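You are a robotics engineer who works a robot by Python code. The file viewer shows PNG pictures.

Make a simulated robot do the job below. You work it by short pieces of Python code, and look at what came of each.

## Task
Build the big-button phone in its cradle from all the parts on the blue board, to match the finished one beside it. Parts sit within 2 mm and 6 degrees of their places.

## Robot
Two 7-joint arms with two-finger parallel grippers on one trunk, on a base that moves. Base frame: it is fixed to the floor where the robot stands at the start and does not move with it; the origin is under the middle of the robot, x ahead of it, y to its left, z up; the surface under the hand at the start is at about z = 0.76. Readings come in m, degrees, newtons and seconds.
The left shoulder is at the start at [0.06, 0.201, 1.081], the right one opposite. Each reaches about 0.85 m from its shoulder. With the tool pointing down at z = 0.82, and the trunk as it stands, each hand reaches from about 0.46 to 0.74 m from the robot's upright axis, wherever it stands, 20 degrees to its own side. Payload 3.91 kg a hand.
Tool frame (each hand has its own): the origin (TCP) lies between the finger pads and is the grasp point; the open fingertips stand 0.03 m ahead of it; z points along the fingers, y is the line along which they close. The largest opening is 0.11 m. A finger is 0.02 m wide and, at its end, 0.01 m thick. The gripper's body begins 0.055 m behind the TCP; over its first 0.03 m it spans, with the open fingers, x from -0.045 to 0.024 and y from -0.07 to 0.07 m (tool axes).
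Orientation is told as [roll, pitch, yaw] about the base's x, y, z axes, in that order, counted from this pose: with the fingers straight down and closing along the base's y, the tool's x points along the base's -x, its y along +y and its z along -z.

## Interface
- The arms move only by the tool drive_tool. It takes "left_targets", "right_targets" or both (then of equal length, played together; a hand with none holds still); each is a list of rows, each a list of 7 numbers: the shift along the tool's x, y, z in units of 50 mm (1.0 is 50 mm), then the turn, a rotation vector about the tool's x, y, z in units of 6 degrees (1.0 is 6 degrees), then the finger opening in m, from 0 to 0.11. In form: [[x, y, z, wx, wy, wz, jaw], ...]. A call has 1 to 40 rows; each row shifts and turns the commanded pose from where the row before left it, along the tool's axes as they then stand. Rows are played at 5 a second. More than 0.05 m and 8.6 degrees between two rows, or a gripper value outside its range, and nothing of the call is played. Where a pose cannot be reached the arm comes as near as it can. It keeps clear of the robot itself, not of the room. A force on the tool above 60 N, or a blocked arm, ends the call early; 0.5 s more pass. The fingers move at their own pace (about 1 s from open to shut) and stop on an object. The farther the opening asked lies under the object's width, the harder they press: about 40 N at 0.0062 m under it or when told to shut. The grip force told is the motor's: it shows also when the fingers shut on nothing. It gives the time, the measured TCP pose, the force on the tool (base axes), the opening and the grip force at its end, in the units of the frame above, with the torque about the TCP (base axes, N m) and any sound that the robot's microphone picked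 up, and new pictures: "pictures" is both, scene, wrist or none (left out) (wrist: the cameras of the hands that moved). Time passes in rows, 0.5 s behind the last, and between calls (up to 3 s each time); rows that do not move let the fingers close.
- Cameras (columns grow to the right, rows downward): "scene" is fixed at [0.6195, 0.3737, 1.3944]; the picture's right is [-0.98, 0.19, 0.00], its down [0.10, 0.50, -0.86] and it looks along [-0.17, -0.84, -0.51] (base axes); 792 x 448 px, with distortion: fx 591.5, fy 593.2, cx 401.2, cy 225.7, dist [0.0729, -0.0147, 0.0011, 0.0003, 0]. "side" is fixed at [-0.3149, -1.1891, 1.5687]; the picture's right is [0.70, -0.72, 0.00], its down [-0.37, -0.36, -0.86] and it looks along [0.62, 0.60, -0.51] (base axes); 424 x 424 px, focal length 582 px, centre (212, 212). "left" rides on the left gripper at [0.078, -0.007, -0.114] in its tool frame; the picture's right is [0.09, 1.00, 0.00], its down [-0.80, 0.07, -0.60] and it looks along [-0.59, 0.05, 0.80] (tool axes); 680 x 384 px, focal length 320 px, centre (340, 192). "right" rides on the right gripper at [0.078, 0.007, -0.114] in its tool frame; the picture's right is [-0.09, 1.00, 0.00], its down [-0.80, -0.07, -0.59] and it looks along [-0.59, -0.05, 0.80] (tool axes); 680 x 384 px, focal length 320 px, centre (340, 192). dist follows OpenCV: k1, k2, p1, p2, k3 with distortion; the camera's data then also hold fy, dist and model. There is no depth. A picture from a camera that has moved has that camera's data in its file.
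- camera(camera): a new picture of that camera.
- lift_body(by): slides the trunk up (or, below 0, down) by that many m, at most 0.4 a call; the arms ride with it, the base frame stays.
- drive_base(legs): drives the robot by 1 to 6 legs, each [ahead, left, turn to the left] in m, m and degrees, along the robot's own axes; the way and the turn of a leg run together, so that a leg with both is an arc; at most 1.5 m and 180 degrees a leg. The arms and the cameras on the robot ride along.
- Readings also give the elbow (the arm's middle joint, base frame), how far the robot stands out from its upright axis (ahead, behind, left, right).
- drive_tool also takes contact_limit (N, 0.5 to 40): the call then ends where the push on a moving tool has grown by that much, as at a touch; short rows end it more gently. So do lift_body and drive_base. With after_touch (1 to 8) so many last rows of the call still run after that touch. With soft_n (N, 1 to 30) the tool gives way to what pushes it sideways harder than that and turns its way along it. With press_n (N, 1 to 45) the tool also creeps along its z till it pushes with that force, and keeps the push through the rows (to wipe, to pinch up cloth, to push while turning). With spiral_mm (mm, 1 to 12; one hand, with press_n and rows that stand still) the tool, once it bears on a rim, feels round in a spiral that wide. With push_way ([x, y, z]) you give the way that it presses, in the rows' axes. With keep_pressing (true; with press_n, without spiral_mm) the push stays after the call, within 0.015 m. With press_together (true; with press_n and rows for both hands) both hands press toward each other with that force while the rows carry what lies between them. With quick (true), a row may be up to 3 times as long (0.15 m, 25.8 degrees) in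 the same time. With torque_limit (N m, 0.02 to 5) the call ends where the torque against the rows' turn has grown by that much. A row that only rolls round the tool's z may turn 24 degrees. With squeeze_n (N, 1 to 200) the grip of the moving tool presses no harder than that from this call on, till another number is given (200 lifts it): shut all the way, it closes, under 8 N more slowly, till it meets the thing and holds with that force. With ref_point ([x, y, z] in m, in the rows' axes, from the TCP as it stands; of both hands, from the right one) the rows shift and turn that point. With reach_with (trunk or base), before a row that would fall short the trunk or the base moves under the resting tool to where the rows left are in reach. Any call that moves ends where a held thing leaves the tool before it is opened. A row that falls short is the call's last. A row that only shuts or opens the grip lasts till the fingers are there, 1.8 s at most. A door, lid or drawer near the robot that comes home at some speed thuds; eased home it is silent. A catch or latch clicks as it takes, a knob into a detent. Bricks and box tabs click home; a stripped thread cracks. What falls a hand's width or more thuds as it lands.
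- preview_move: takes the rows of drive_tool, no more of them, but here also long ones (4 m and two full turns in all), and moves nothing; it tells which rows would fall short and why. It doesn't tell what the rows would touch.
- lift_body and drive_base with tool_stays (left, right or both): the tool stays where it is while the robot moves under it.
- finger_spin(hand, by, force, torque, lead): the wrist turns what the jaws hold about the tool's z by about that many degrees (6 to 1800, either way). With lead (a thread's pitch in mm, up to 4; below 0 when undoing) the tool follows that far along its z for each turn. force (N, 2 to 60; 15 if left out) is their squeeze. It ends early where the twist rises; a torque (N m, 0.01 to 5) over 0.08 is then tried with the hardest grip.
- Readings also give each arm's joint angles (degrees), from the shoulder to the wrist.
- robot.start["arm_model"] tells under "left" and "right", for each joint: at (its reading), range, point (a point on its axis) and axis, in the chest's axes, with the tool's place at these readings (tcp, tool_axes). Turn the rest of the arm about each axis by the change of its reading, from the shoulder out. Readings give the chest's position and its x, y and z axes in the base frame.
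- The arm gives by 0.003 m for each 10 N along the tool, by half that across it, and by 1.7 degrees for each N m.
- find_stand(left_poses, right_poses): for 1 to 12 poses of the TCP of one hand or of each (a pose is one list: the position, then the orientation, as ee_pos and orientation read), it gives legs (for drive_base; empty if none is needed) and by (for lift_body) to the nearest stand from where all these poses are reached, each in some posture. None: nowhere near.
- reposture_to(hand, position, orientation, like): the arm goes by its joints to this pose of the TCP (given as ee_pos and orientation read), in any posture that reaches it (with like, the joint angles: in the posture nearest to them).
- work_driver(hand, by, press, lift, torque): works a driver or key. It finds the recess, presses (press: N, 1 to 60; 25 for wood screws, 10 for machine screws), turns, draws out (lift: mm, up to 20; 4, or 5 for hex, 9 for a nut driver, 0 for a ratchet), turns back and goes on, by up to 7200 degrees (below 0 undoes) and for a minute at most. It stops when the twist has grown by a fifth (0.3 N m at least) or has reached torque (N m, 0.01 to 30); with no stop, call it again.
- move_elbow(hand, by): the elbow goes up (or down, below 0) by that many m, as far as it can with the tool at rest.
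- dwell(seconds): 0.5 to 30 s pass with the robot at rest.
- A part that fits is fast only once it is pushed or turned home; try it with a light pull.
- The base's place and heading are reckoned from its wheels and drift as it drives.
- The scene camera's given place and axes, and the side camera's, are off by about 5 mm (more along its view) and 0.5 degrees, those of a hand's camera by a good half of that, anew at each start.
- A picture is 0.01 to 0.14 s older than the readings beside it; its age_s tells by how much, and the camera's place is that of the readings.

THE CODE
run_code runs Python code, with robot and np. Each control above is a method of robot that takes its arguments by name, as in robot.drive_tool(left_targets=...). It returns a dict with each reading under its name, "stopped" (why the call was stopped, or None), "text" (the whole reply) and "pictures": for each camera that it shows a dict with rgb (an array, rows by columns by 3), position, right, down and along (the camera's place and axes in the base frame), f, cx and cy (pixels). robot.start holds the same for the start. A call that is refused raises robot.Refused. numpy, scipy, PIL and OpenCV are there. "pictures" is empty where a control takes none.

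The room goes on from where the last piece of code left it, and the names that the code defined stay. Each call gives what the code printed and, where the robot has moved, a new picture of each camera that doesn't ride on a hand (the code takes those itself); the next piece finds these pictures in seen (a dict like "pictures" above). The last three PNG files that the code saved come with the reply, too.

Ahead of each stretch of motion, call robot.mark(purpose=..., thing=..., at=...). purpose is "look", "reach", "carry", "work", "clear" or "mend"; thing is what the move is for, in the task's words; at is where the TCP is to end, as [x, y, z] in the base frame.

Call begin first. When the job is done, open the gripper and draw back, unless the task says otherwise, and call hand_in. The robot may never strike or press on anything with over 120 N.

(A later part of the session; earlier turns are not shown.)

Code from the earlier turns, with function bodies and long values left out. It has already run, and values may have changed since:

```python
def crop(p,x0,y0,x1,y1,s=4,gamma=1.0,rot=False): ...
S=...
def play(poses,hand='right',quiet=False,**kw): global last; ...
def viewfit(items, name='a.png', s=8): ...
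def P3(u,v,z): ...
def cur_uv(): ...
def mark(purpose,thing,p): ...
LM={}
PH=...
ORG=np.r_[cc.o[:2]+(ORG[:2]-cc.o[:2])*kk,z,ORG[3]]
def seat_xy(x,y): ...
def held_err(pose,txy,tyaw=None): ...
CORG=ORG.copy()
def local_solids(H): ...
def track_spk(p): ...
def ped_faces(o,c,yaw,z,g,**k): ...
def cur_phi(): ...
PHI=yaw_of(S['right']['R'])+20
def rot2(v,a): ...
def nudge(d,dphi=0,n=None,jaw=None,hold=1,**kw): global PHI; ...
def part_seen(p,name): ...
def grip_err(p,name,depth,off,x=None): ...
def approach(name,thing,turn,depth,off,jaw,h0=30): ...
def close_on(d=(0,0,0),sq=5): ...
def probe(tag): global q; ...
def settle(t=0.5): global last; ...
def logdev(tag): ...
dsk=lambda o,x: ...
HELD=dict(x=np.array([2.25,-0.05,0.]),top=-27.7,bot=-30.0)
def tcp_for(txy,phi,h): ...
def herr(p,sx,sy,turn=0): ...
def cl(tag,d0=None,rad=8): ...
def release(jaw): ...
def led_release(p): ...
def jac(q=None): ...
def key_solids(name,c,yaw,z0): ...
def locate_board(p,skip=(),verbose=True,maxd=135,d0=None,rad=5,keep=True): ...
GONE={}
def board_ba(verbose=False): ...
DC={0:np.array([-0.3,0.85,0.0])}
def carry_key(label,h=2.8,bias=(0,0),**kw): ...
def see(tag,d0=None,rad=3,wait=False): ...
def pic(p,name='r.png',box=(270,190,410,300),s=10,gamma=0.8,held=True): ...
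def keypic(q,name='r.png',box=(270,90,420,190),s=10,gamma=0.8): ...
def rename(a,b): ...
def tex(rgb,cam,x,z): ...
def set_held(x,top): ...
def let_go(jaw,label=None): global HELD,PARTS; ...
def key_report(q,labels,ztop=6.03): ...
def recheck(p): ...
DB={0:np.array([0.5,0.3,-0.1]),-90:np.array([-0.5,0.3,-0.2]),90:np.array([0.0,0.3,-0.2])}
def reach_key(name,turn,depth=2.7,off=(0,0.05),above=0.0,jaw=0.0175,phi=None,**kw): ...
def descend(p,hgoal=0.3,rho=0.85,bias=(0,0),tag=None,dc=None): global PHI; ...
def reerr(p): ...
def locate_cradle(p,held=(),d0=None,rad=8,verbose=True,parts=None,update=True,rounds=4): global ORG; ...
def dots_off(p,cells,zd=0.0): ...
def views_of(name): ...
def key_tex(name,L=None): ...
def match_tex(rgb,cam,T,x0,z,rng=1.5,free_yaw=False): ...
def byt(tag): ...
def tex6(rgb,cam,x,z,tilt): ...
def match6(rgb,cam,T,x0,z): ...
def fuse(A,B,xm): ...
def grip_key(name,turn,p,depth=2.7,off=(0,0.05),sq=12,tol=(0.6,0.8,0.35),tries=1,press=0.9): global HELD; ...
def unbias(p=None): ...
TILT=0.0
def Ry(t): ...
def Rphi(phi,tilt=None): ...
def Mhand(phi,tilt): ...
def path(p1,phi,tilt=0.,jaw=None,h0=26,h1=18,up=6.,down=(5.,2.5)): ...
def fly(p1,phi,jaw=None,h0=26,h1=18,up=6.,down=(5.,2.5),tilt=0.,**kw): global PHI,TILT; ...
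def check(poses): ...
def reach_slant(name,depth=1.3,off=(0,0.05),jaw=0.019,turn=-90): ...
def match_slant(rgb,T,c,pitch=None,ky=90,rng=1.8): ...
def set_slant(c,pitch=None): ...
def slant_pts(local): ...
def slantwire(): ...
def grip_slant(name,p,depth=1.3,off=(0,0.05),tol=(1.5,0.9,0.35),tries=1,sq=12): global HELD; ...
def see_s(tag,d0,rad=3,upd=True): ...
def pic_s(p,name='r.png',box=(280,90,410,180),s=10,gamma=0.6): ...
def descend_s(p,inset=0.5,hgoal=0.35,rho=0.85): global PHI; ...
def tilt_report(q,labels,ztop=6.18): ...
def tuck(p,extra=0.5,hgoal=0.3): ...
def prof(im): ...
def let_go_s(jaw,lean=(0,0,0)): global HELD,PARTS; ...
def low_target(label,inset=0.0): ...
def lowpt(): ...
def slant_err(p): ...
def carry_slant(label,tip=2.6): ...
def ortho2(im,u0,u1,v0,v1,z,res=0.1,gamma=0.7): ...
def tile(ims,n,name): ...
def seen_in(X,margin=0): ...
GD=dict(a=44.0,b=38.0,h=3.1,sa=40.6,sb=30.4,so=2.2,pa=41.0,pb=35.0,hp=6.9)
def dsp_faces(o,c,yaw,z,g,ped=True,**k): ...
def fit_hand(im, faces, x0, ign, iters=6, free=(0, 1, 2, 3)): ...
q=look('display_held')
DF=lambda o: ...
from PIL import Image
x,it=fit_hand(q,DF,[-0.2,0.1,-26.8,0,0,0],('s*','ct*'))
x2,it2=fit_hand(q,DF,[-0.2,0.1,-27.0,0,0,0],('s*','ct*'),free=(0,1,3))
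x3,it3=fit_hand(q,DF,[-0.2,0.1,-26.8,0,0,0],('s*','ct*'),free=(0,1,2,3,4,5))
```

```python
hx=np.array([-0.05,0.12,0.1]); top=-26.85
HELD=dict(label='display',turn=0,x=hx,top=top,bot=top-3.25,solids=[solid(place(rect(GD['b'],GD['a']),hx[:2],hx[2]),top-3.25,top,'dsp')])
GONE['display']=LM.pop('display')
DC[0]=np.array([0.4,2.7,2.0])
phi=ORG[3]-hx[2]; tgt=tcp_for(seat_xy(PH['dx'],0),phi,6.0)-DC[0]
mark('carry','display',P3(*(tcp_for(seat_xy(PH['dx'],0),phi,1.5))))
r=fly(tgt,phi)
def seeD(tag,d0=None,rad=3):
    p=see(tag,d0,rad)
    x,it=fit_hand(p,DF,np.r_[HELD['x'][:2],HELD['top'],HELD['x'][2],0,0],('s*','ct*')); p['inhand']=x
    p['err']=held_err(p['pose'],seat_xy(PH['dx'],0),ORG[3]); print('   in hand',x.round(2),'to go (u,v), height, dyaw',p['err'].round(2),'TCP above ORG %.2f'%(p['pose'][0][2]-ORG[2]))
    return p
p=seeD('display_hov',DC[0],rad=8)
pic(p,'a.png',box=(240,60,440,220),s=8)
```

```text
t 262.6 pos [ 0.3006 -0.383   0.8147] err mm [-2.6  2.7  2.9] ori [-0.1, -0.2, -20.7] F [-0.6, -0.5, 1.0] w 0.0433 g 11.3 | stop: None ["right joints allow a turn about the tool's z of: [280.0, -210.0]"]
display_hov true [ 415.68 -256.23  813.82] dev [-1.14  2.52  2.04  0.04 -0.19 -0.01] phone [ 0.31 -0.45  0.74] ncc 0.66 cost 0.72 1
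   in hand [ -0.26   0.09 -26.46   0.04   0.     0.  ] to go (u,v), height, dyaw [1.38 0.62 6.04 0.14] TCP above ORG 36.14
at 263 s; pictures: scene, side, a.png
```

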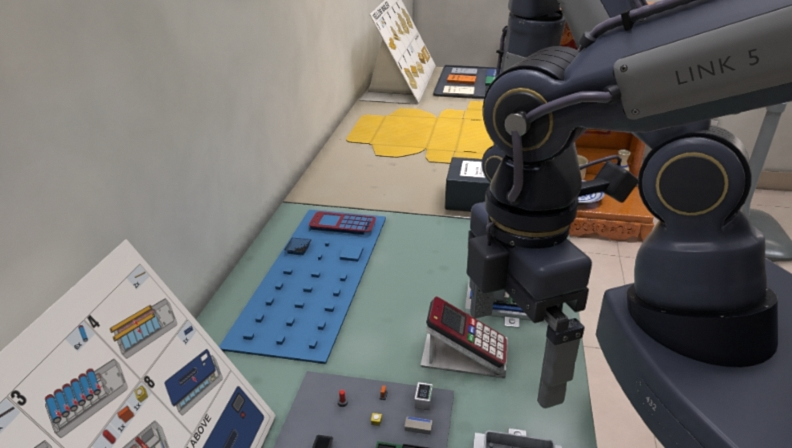

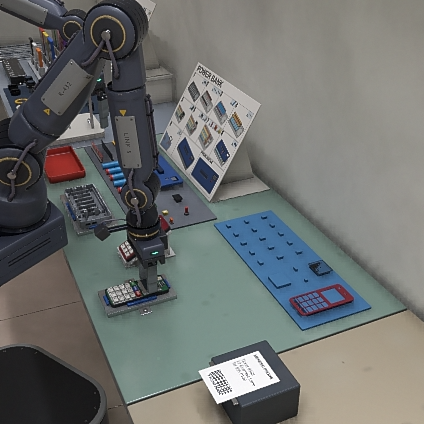

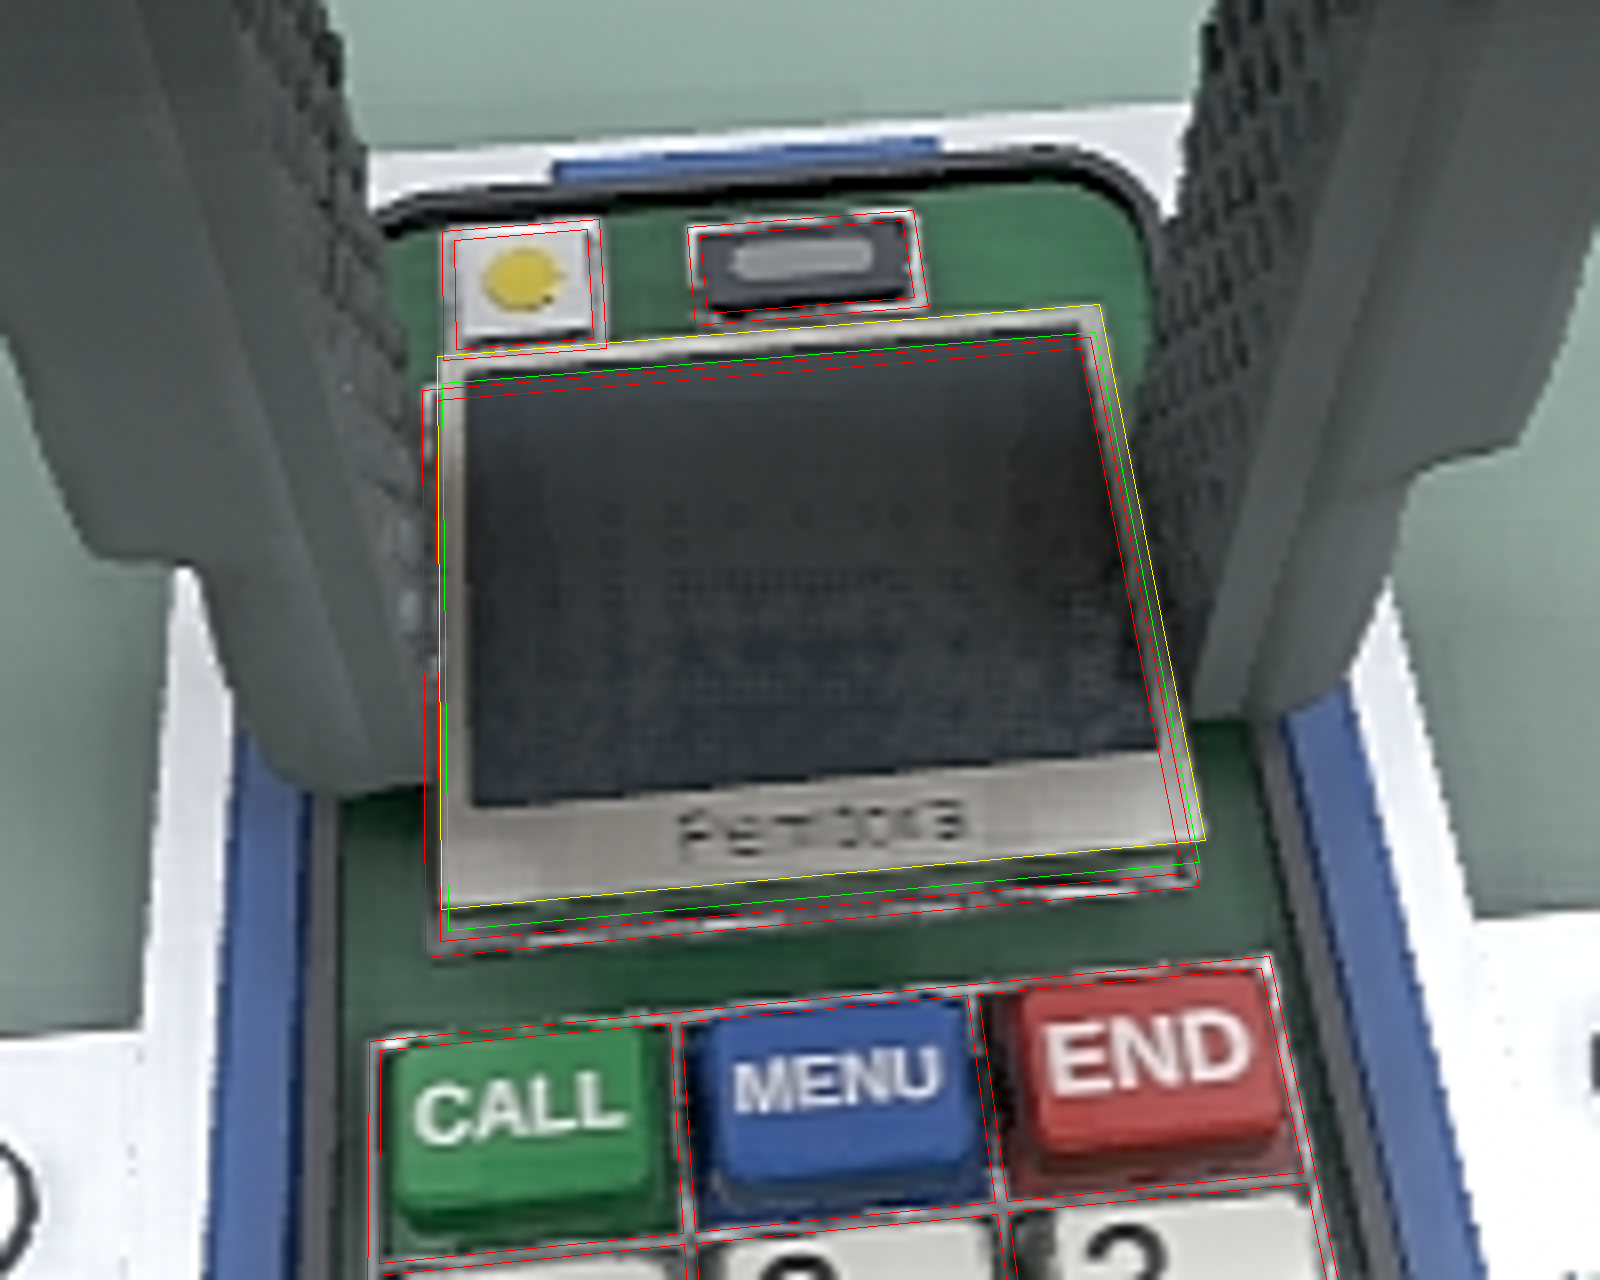

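```python
a=crop(p,270,90,410,130,14,0.6,True); b=crop(q,270,90,410,130,14,0.6,True); c=crop(byt('display_at'),270,90,410,130,14,0.6,True)
tile([a,b,c],1,'a.png')
```

```text
at 263 s; pictures: a.png
```

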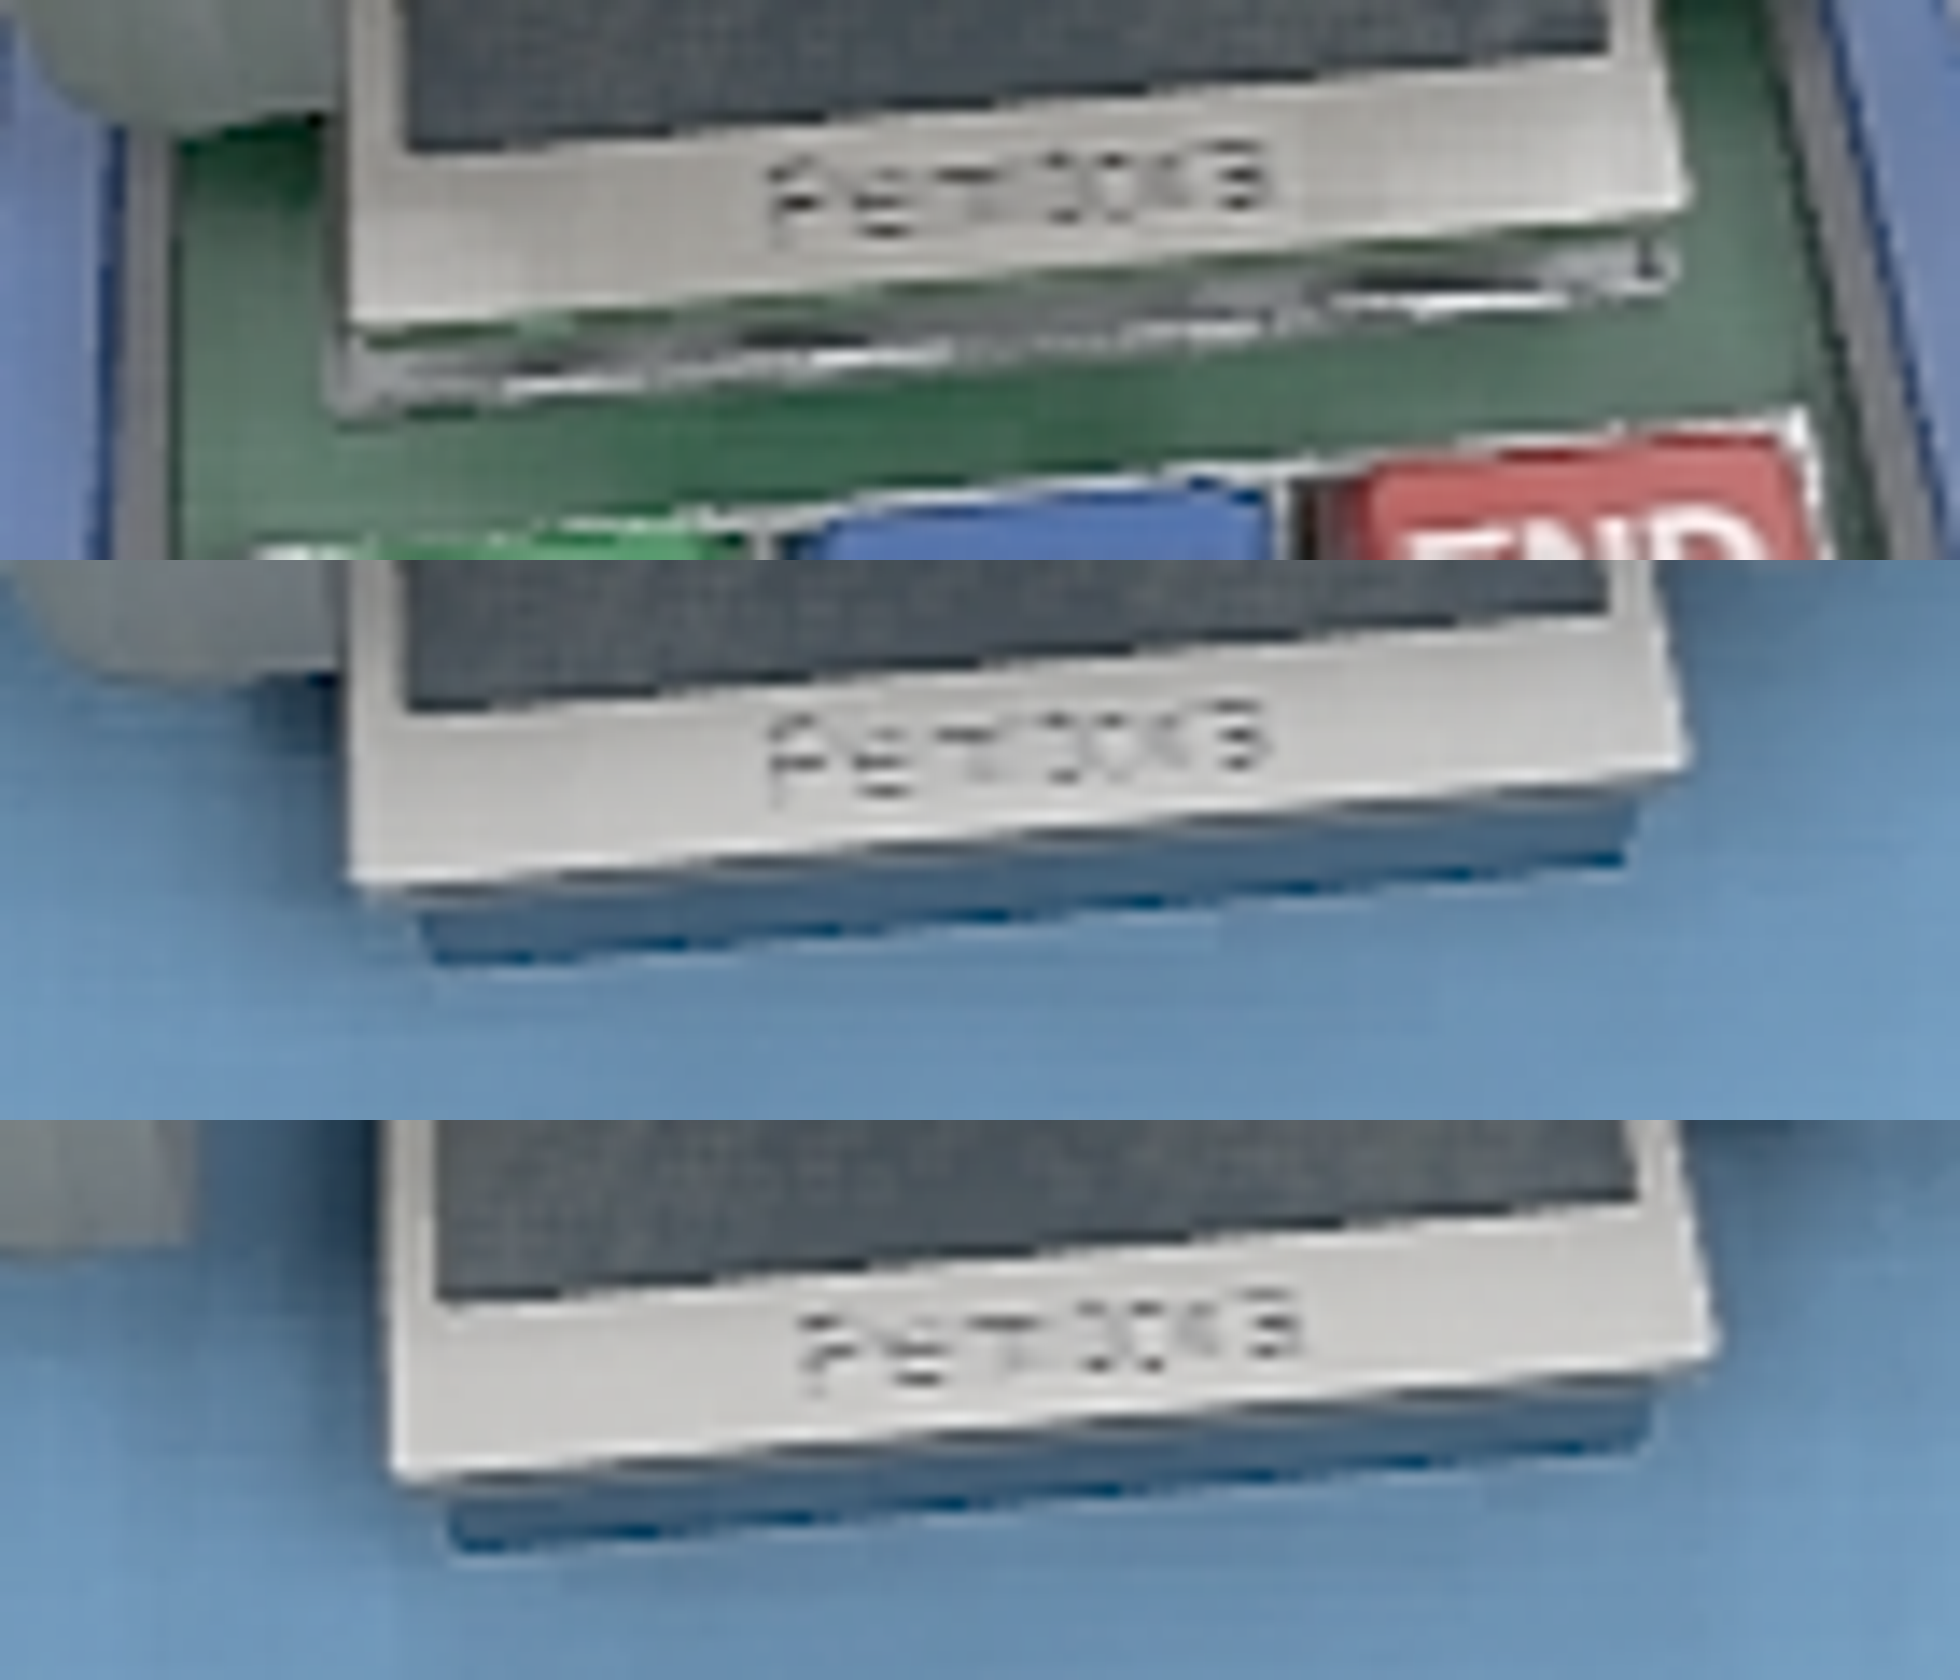

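```python
def descD(p,hgoal,rho=0.8,bias=(0,0),tag='display_dn',seef=None):
    global PHI
    dc=DC[0]; e=p['err']; d=p['d'][:3]; k=(1-rho)*(d-dc)
    lat=e[:2]+k[:2]+np.array(bias); dz=hgoal-e[2]+k[2]; c=cur_uv(); s=S['right']
    if abs(e[3])>0.25: PHI+=e[3]
    R=Rphi(PHI)
    pts=[c+np.r_[0.7*lat,0.5*dz],c+np.r_[0.95*lat,0.85*dz],c+np.r_[lat,dz]]
    play([(P3(*x),R,s['jaw']) for x in pts])
    return (seef or seeD)(tag,p['d'])
DC[0]=np.array([-0.5,2.6,2.0])
p=descD(p,2.2)
pic(p,'a.png',box=(240,60,440,220),s=8)
```

```text
t 263.5 pos [ 0.3052 -0.3815  0.8102] err mm [0.6 4.1 2.2] ori [-0.1, -0.2, -20.7] F [0.0, -0.7, 0.5] w 0.0433 g 11.4 | stop: None ["right joints allow a turn about the tool's z of: [280.0, -210.0]"]
display_dn true [ 417.31 -254.84  809.64] dev [-0.76  3.31  1.69  0.13 -0.23 -0.03] phone [ 0.29 -0.41  0.7 ] ncc 0.68 cost 0.68 1
   in hand [ -0.23   0.11 -26.56   0.11   0.     0.  ] to go (u,v), height, dyaw [-0.31 -0.78  1.85  0.08] TCP above ORG 31.95
at 264 s; pictures: scene, side, a.png
```

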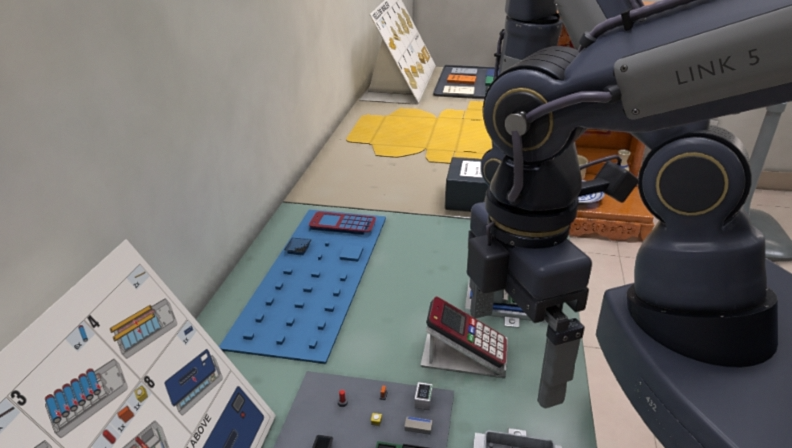

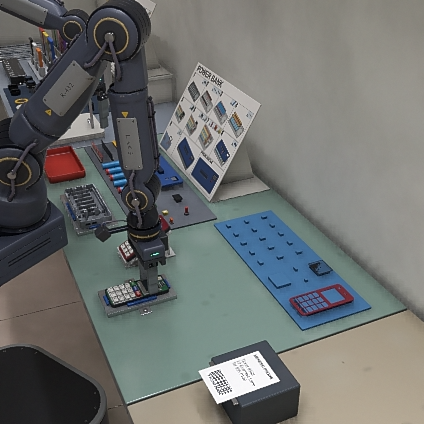

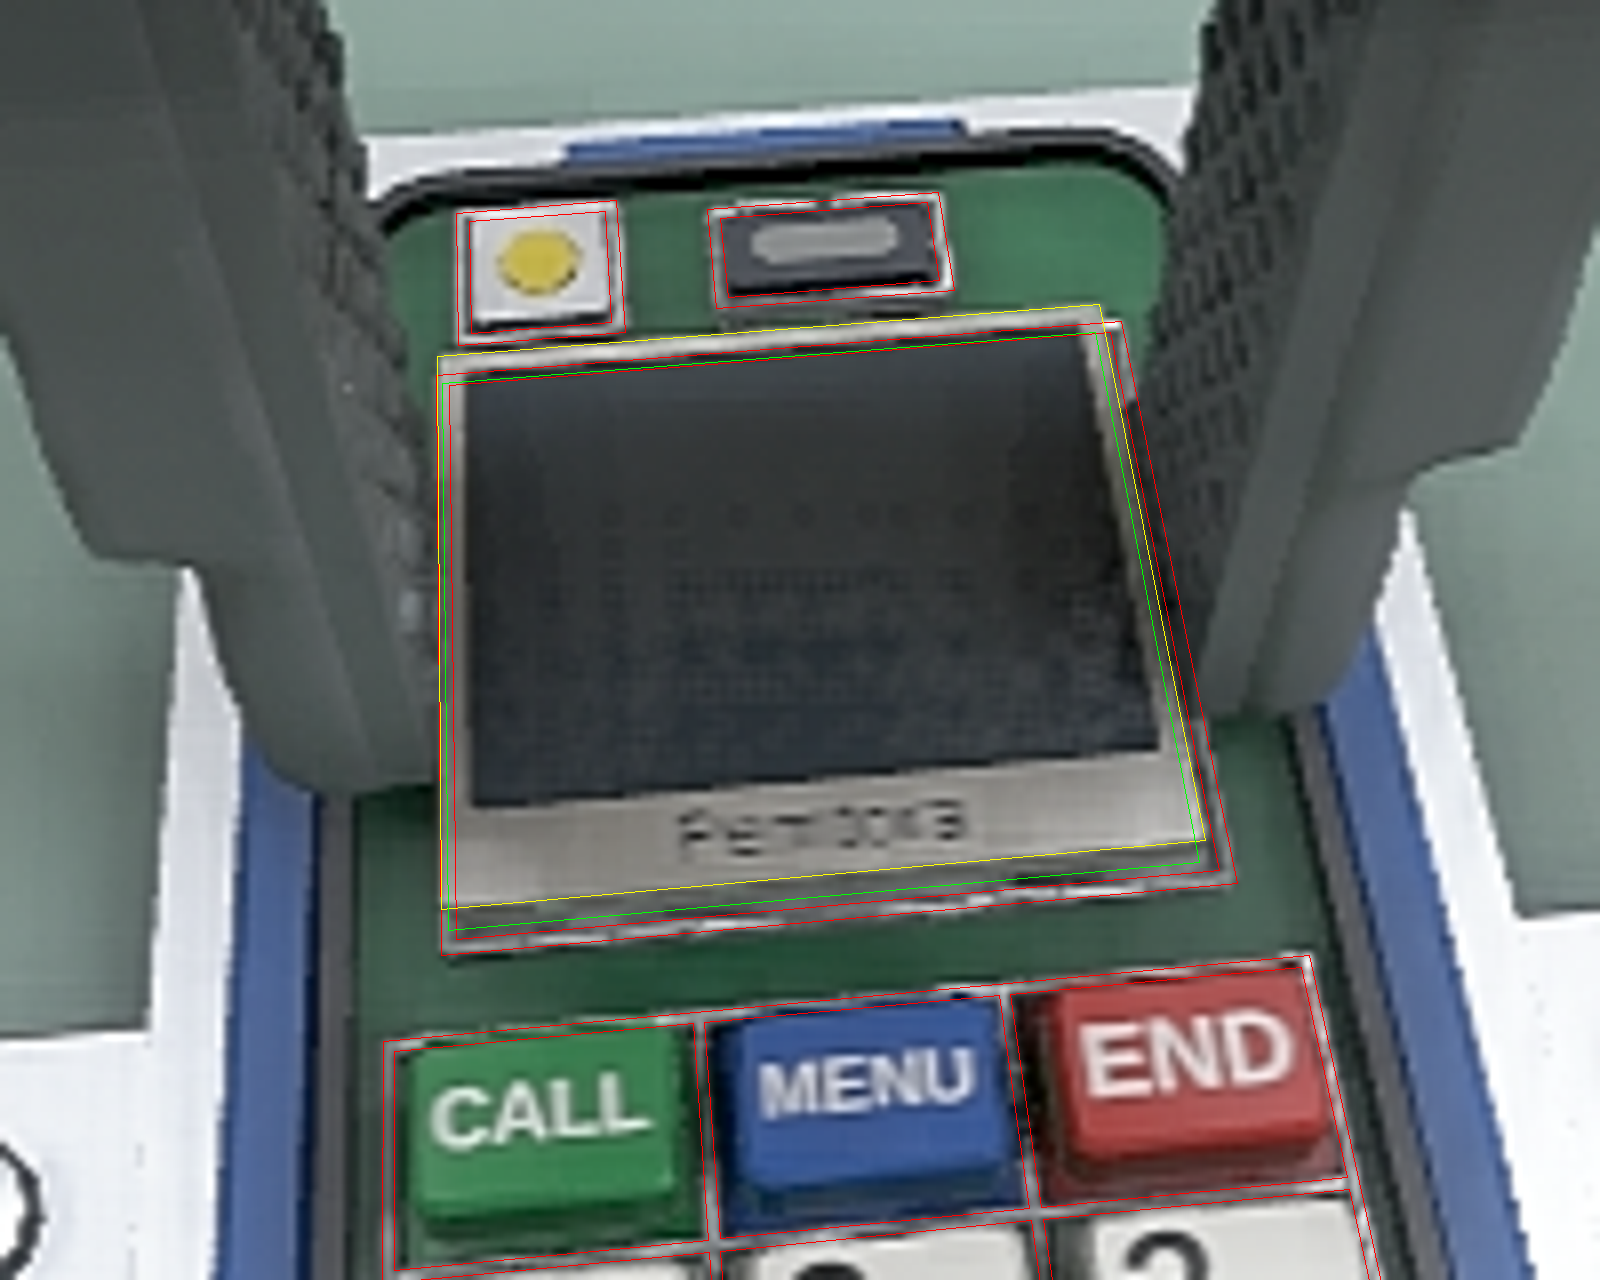

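```python
r=nudge([-0.2,-0.75,-0.2],n=1,hold=2)
p=seeD('display_dn2',p['d'])
pic(p,'a.png',box=(270,85,410,195),s=11)
```

```text
t 264.3 pos [ 0.3025 -0.384   0.8106] err mm [-1.6  2.2  2.8] ori [-0.1, -0.2, -20.7] F [0.5, -0.9, 0.2] w 0.0433 g 10.9 | stop: None ["right joints allow a turn about the tool's z of: [280.0, -210.0]"]
display_dn2 true [ 417.55 -256.09  809.96] dev [-0.33  2.8   2.2   0.09 -0.19 -0.02] phone [ 0.29 -0.41  0.73] ncc 0.69 cost 0.70 0
   in hand [ -0.21   0.08 -26.64   0.11   0.     0.  ] to go (u,v), height, dyaw [-0.54  0.48  2.17  0.13] TCP above ORG 32.27
at 264 s; pictures: scene, side, a.png
```

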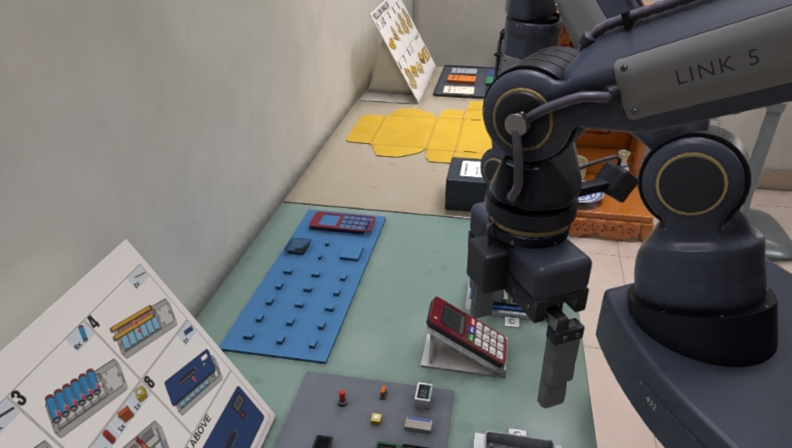

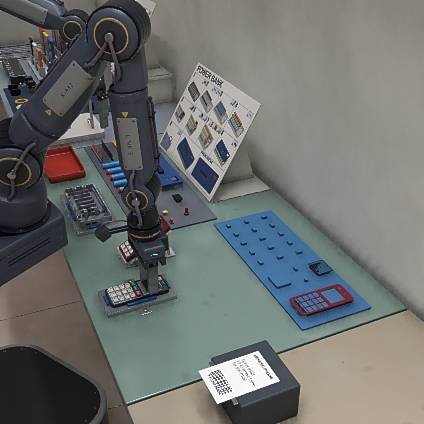

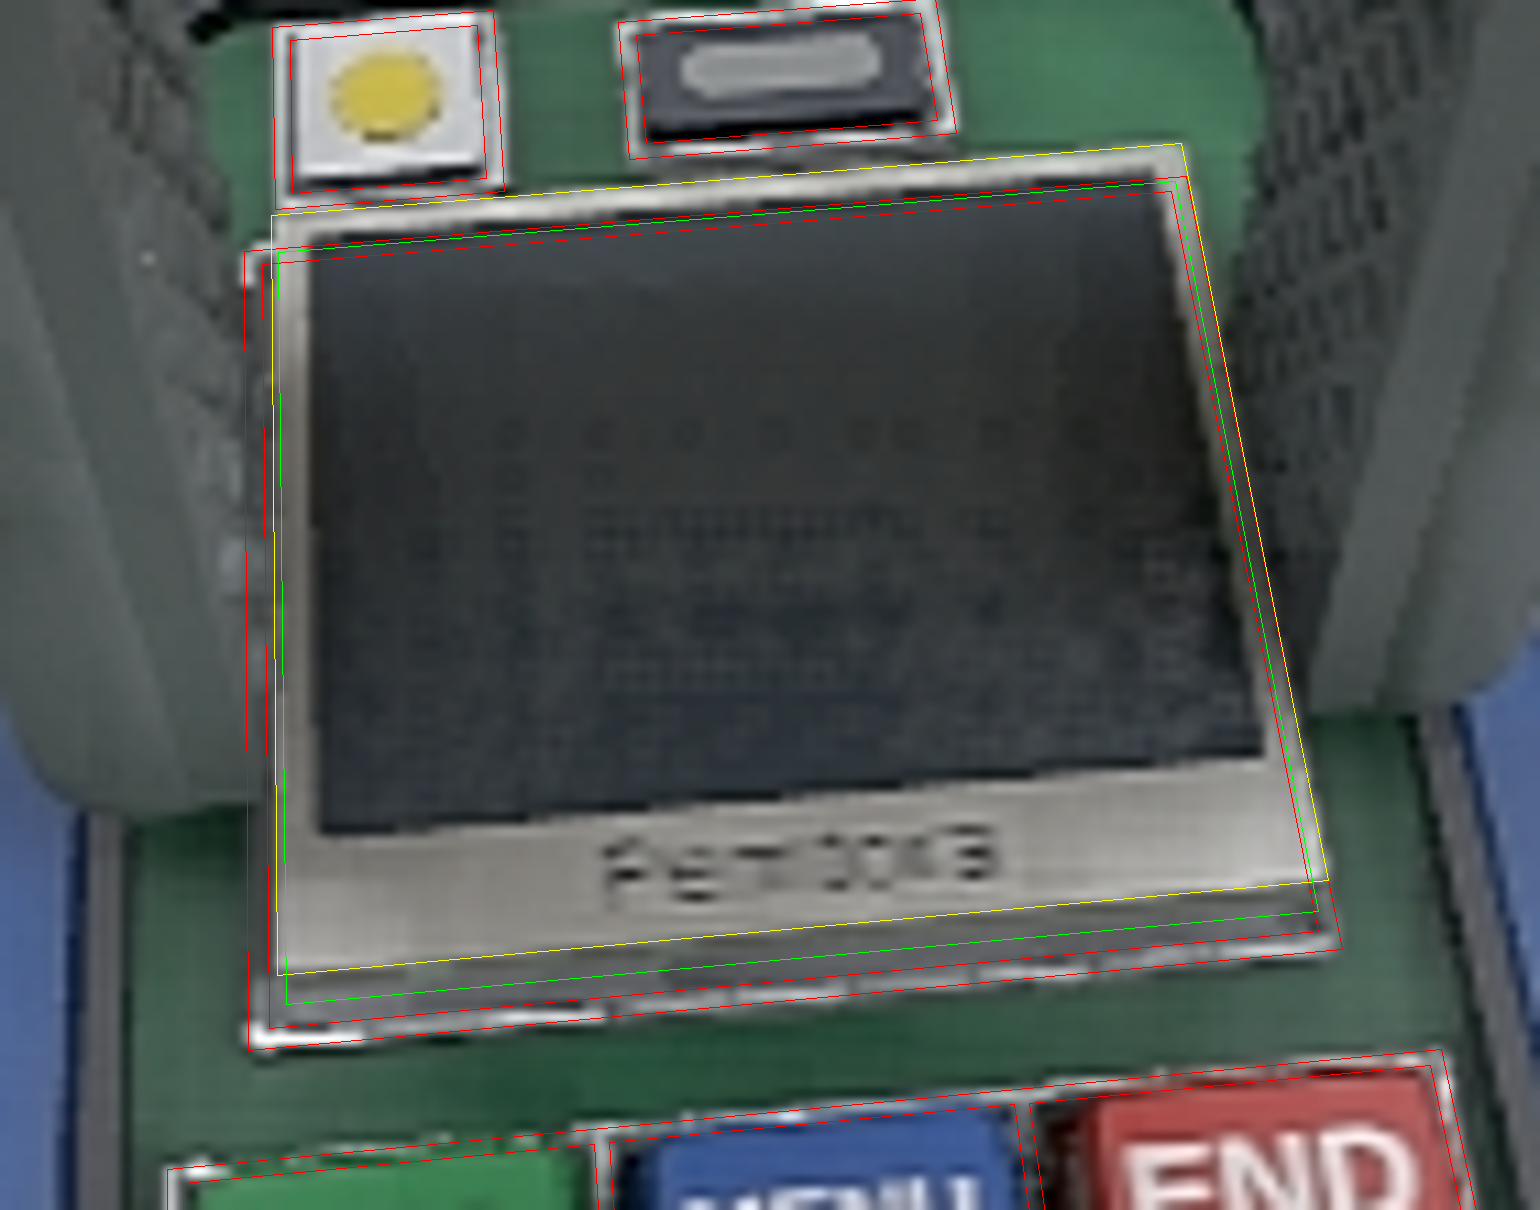

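```python
r=nudge([-0.45,0.4,-0.7],n=1,hold=2)
p=seeD('display_dn3',p['d'])
pic(p,'a.png',box=(270,85,410,195),s=11)
```

```text
t 264.9 pos [ 0.3025 -0.3822  0.8113] err mm [-1.3  3.5  4.2] ori [-0.1, -0.2, -20.7] F [1.1, -0.4, 1.3] w 0.0433 g 11.7 | stop: None ["right joints allow a turn about the tool's z of: [280.0, -210.0]"]
display_dn3 true [ 416.83 -255.79  809.45] dev [-0.6   2.71  2.4   0.04 -0.2   0.02] phone [ 0.05 -0.31  0.79] ncc 0.67 cost 0.68 1
   in hand [ -0.34   0.06 -26.35   0.13   0.     0.  ] to go (u,v), height, dyaw [-0.06  0.38  1.67  0.18] TCP above ORG 31.77
at 265 s; pictures: scene, side, a.png
```

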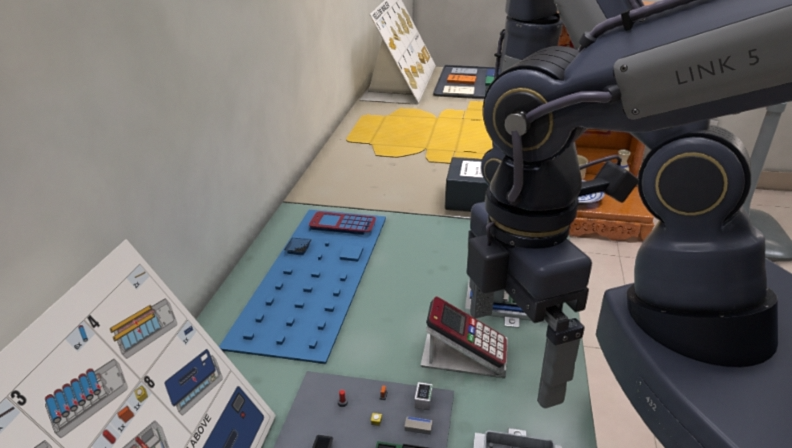

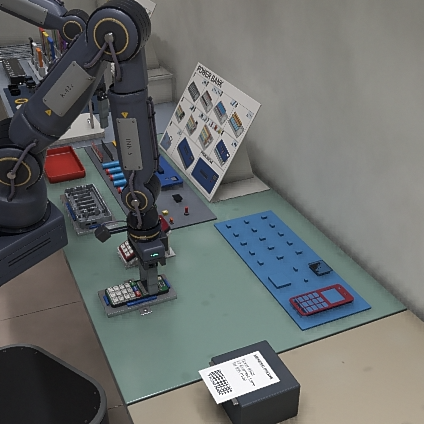

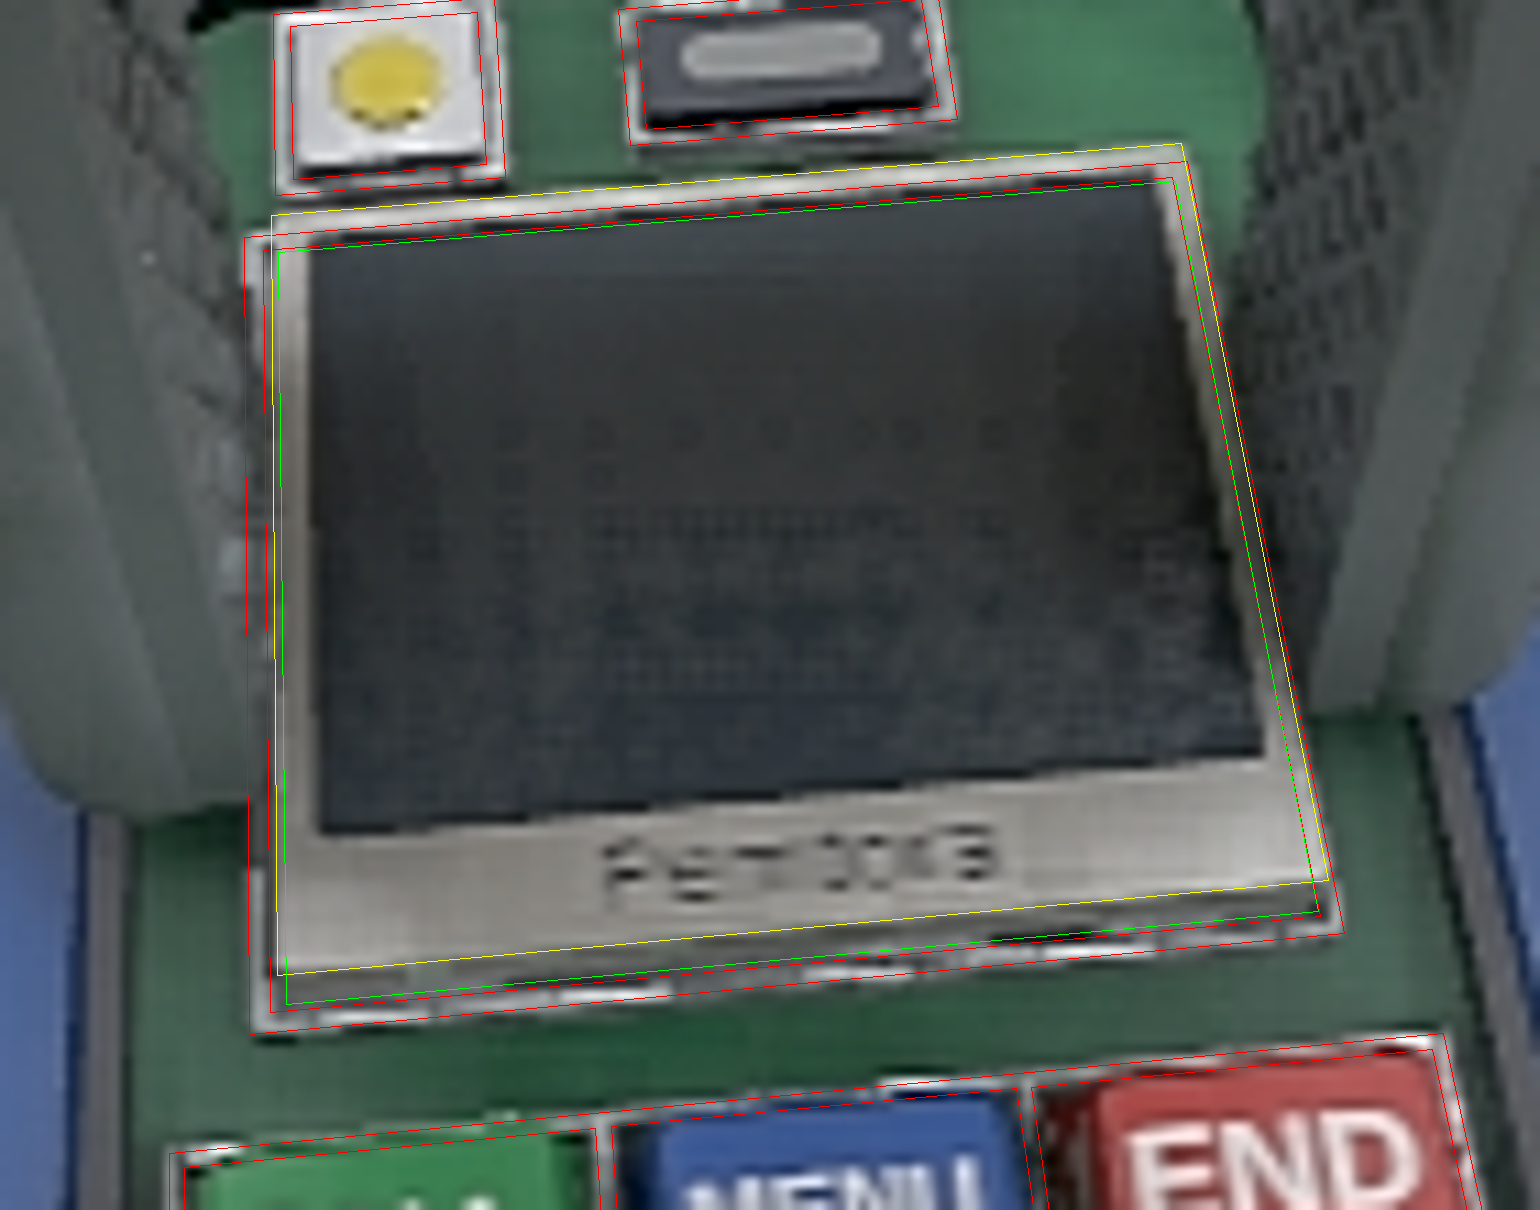

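```python
r=nudge([0.0,0.4,0.0],n=1,hold=2)
p=seeD('display_dn4',p['d'])
pic(p,'a.png',box=(270,85,410,195),s=11)
```

```text
t 265.9 pos [ 0.3025 -0.3821  0.8112] err mm [-1.5  3.2  4.1] ori [-0.1, -0.2, -20.7] F [-1.2, -1.6, 2.7] w 0.0433 g 11.8 | stop: None ["right joints allow a turn about the tool's z of: [280.0, -210.0]"]
display_dn4 true [ 416.74 -255.73  809.42] dev [-0.68  2.36  2.36  0.06 -0.23  0.02] phone [-0.04 -0.27  0.79] ncc 0.70 cost 0.69 1
   in hand [ -0.21   0.06 -26.58   0.07   0.     0.  ] to go (u,v), height, dyaw [-0.05  0.36  1.63  0.18] TCP above ORG 31.73
at 266 s; pictures: scene, side, a.png
```

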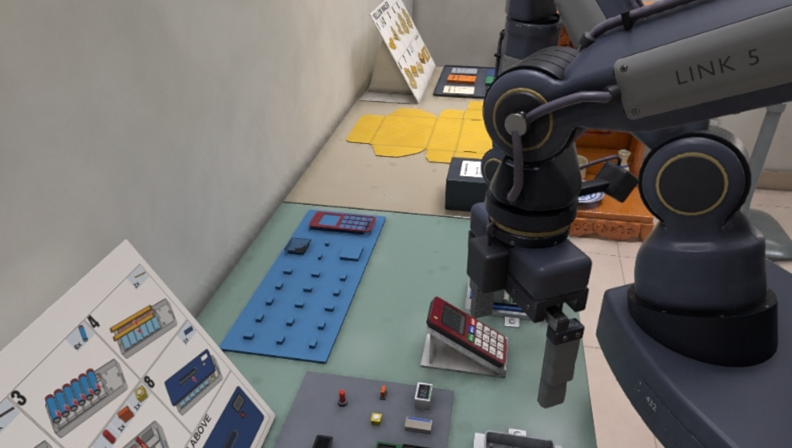

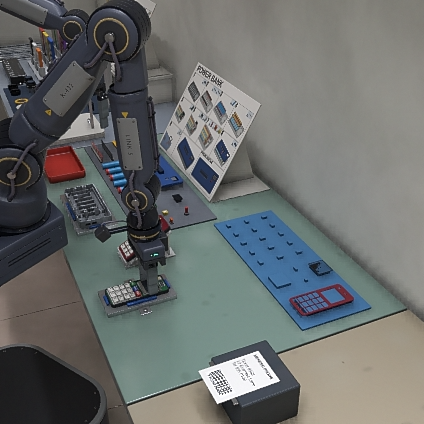

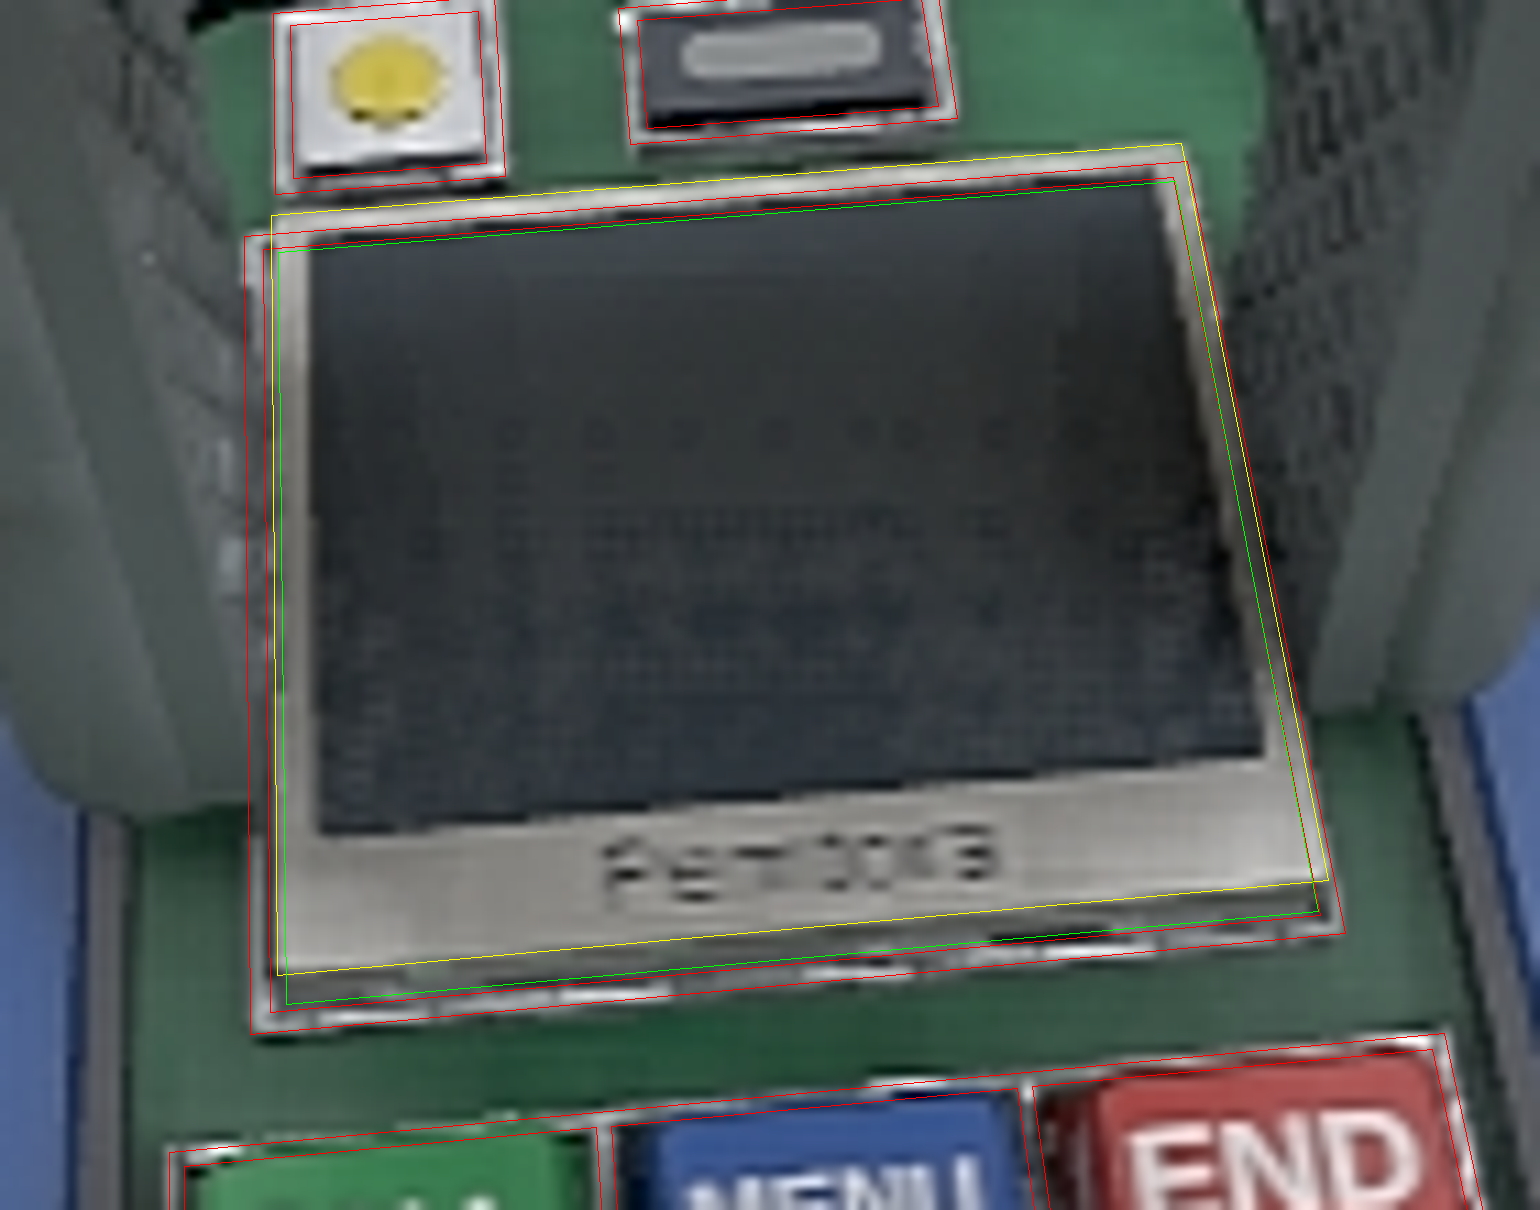

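```python
r=nudge([0.1,0.3,0.4],n=1,hold=2)
p=seeD('display_dn5',p['d'])
pic(p,'a.png',box=(270,85,410,195),s=11)
```

```text
t 266.6 pos [ 0.3045 -0.382   0.8108] err mm [0.3 3.  3.3] ori [-0.1, -0.1, -20.7] F [0.6, -0.7, 0.0] w 0.0433 g 11.4 | stop: None ["right joints allow a turn about the tool's z of: [280.0, -210.0]"]
display_dn5 true [ 417.64 -254.78  809.6 ] dev [ 0.12  3.02  2.14  0.03 -0.16  0.1 ] phone [-0.08 -0.24  0.71] ncc 0.67 cost 0.72 1
   in hand [ -0.27   0.08 -26.5    0.06   0.     0.  ] to go (u,v), height, dyaw [-0.97 -0.66  1.81  0.1 ] TCP above ORG 31.91
at 267 s; pictures: scene, side, a.png
```

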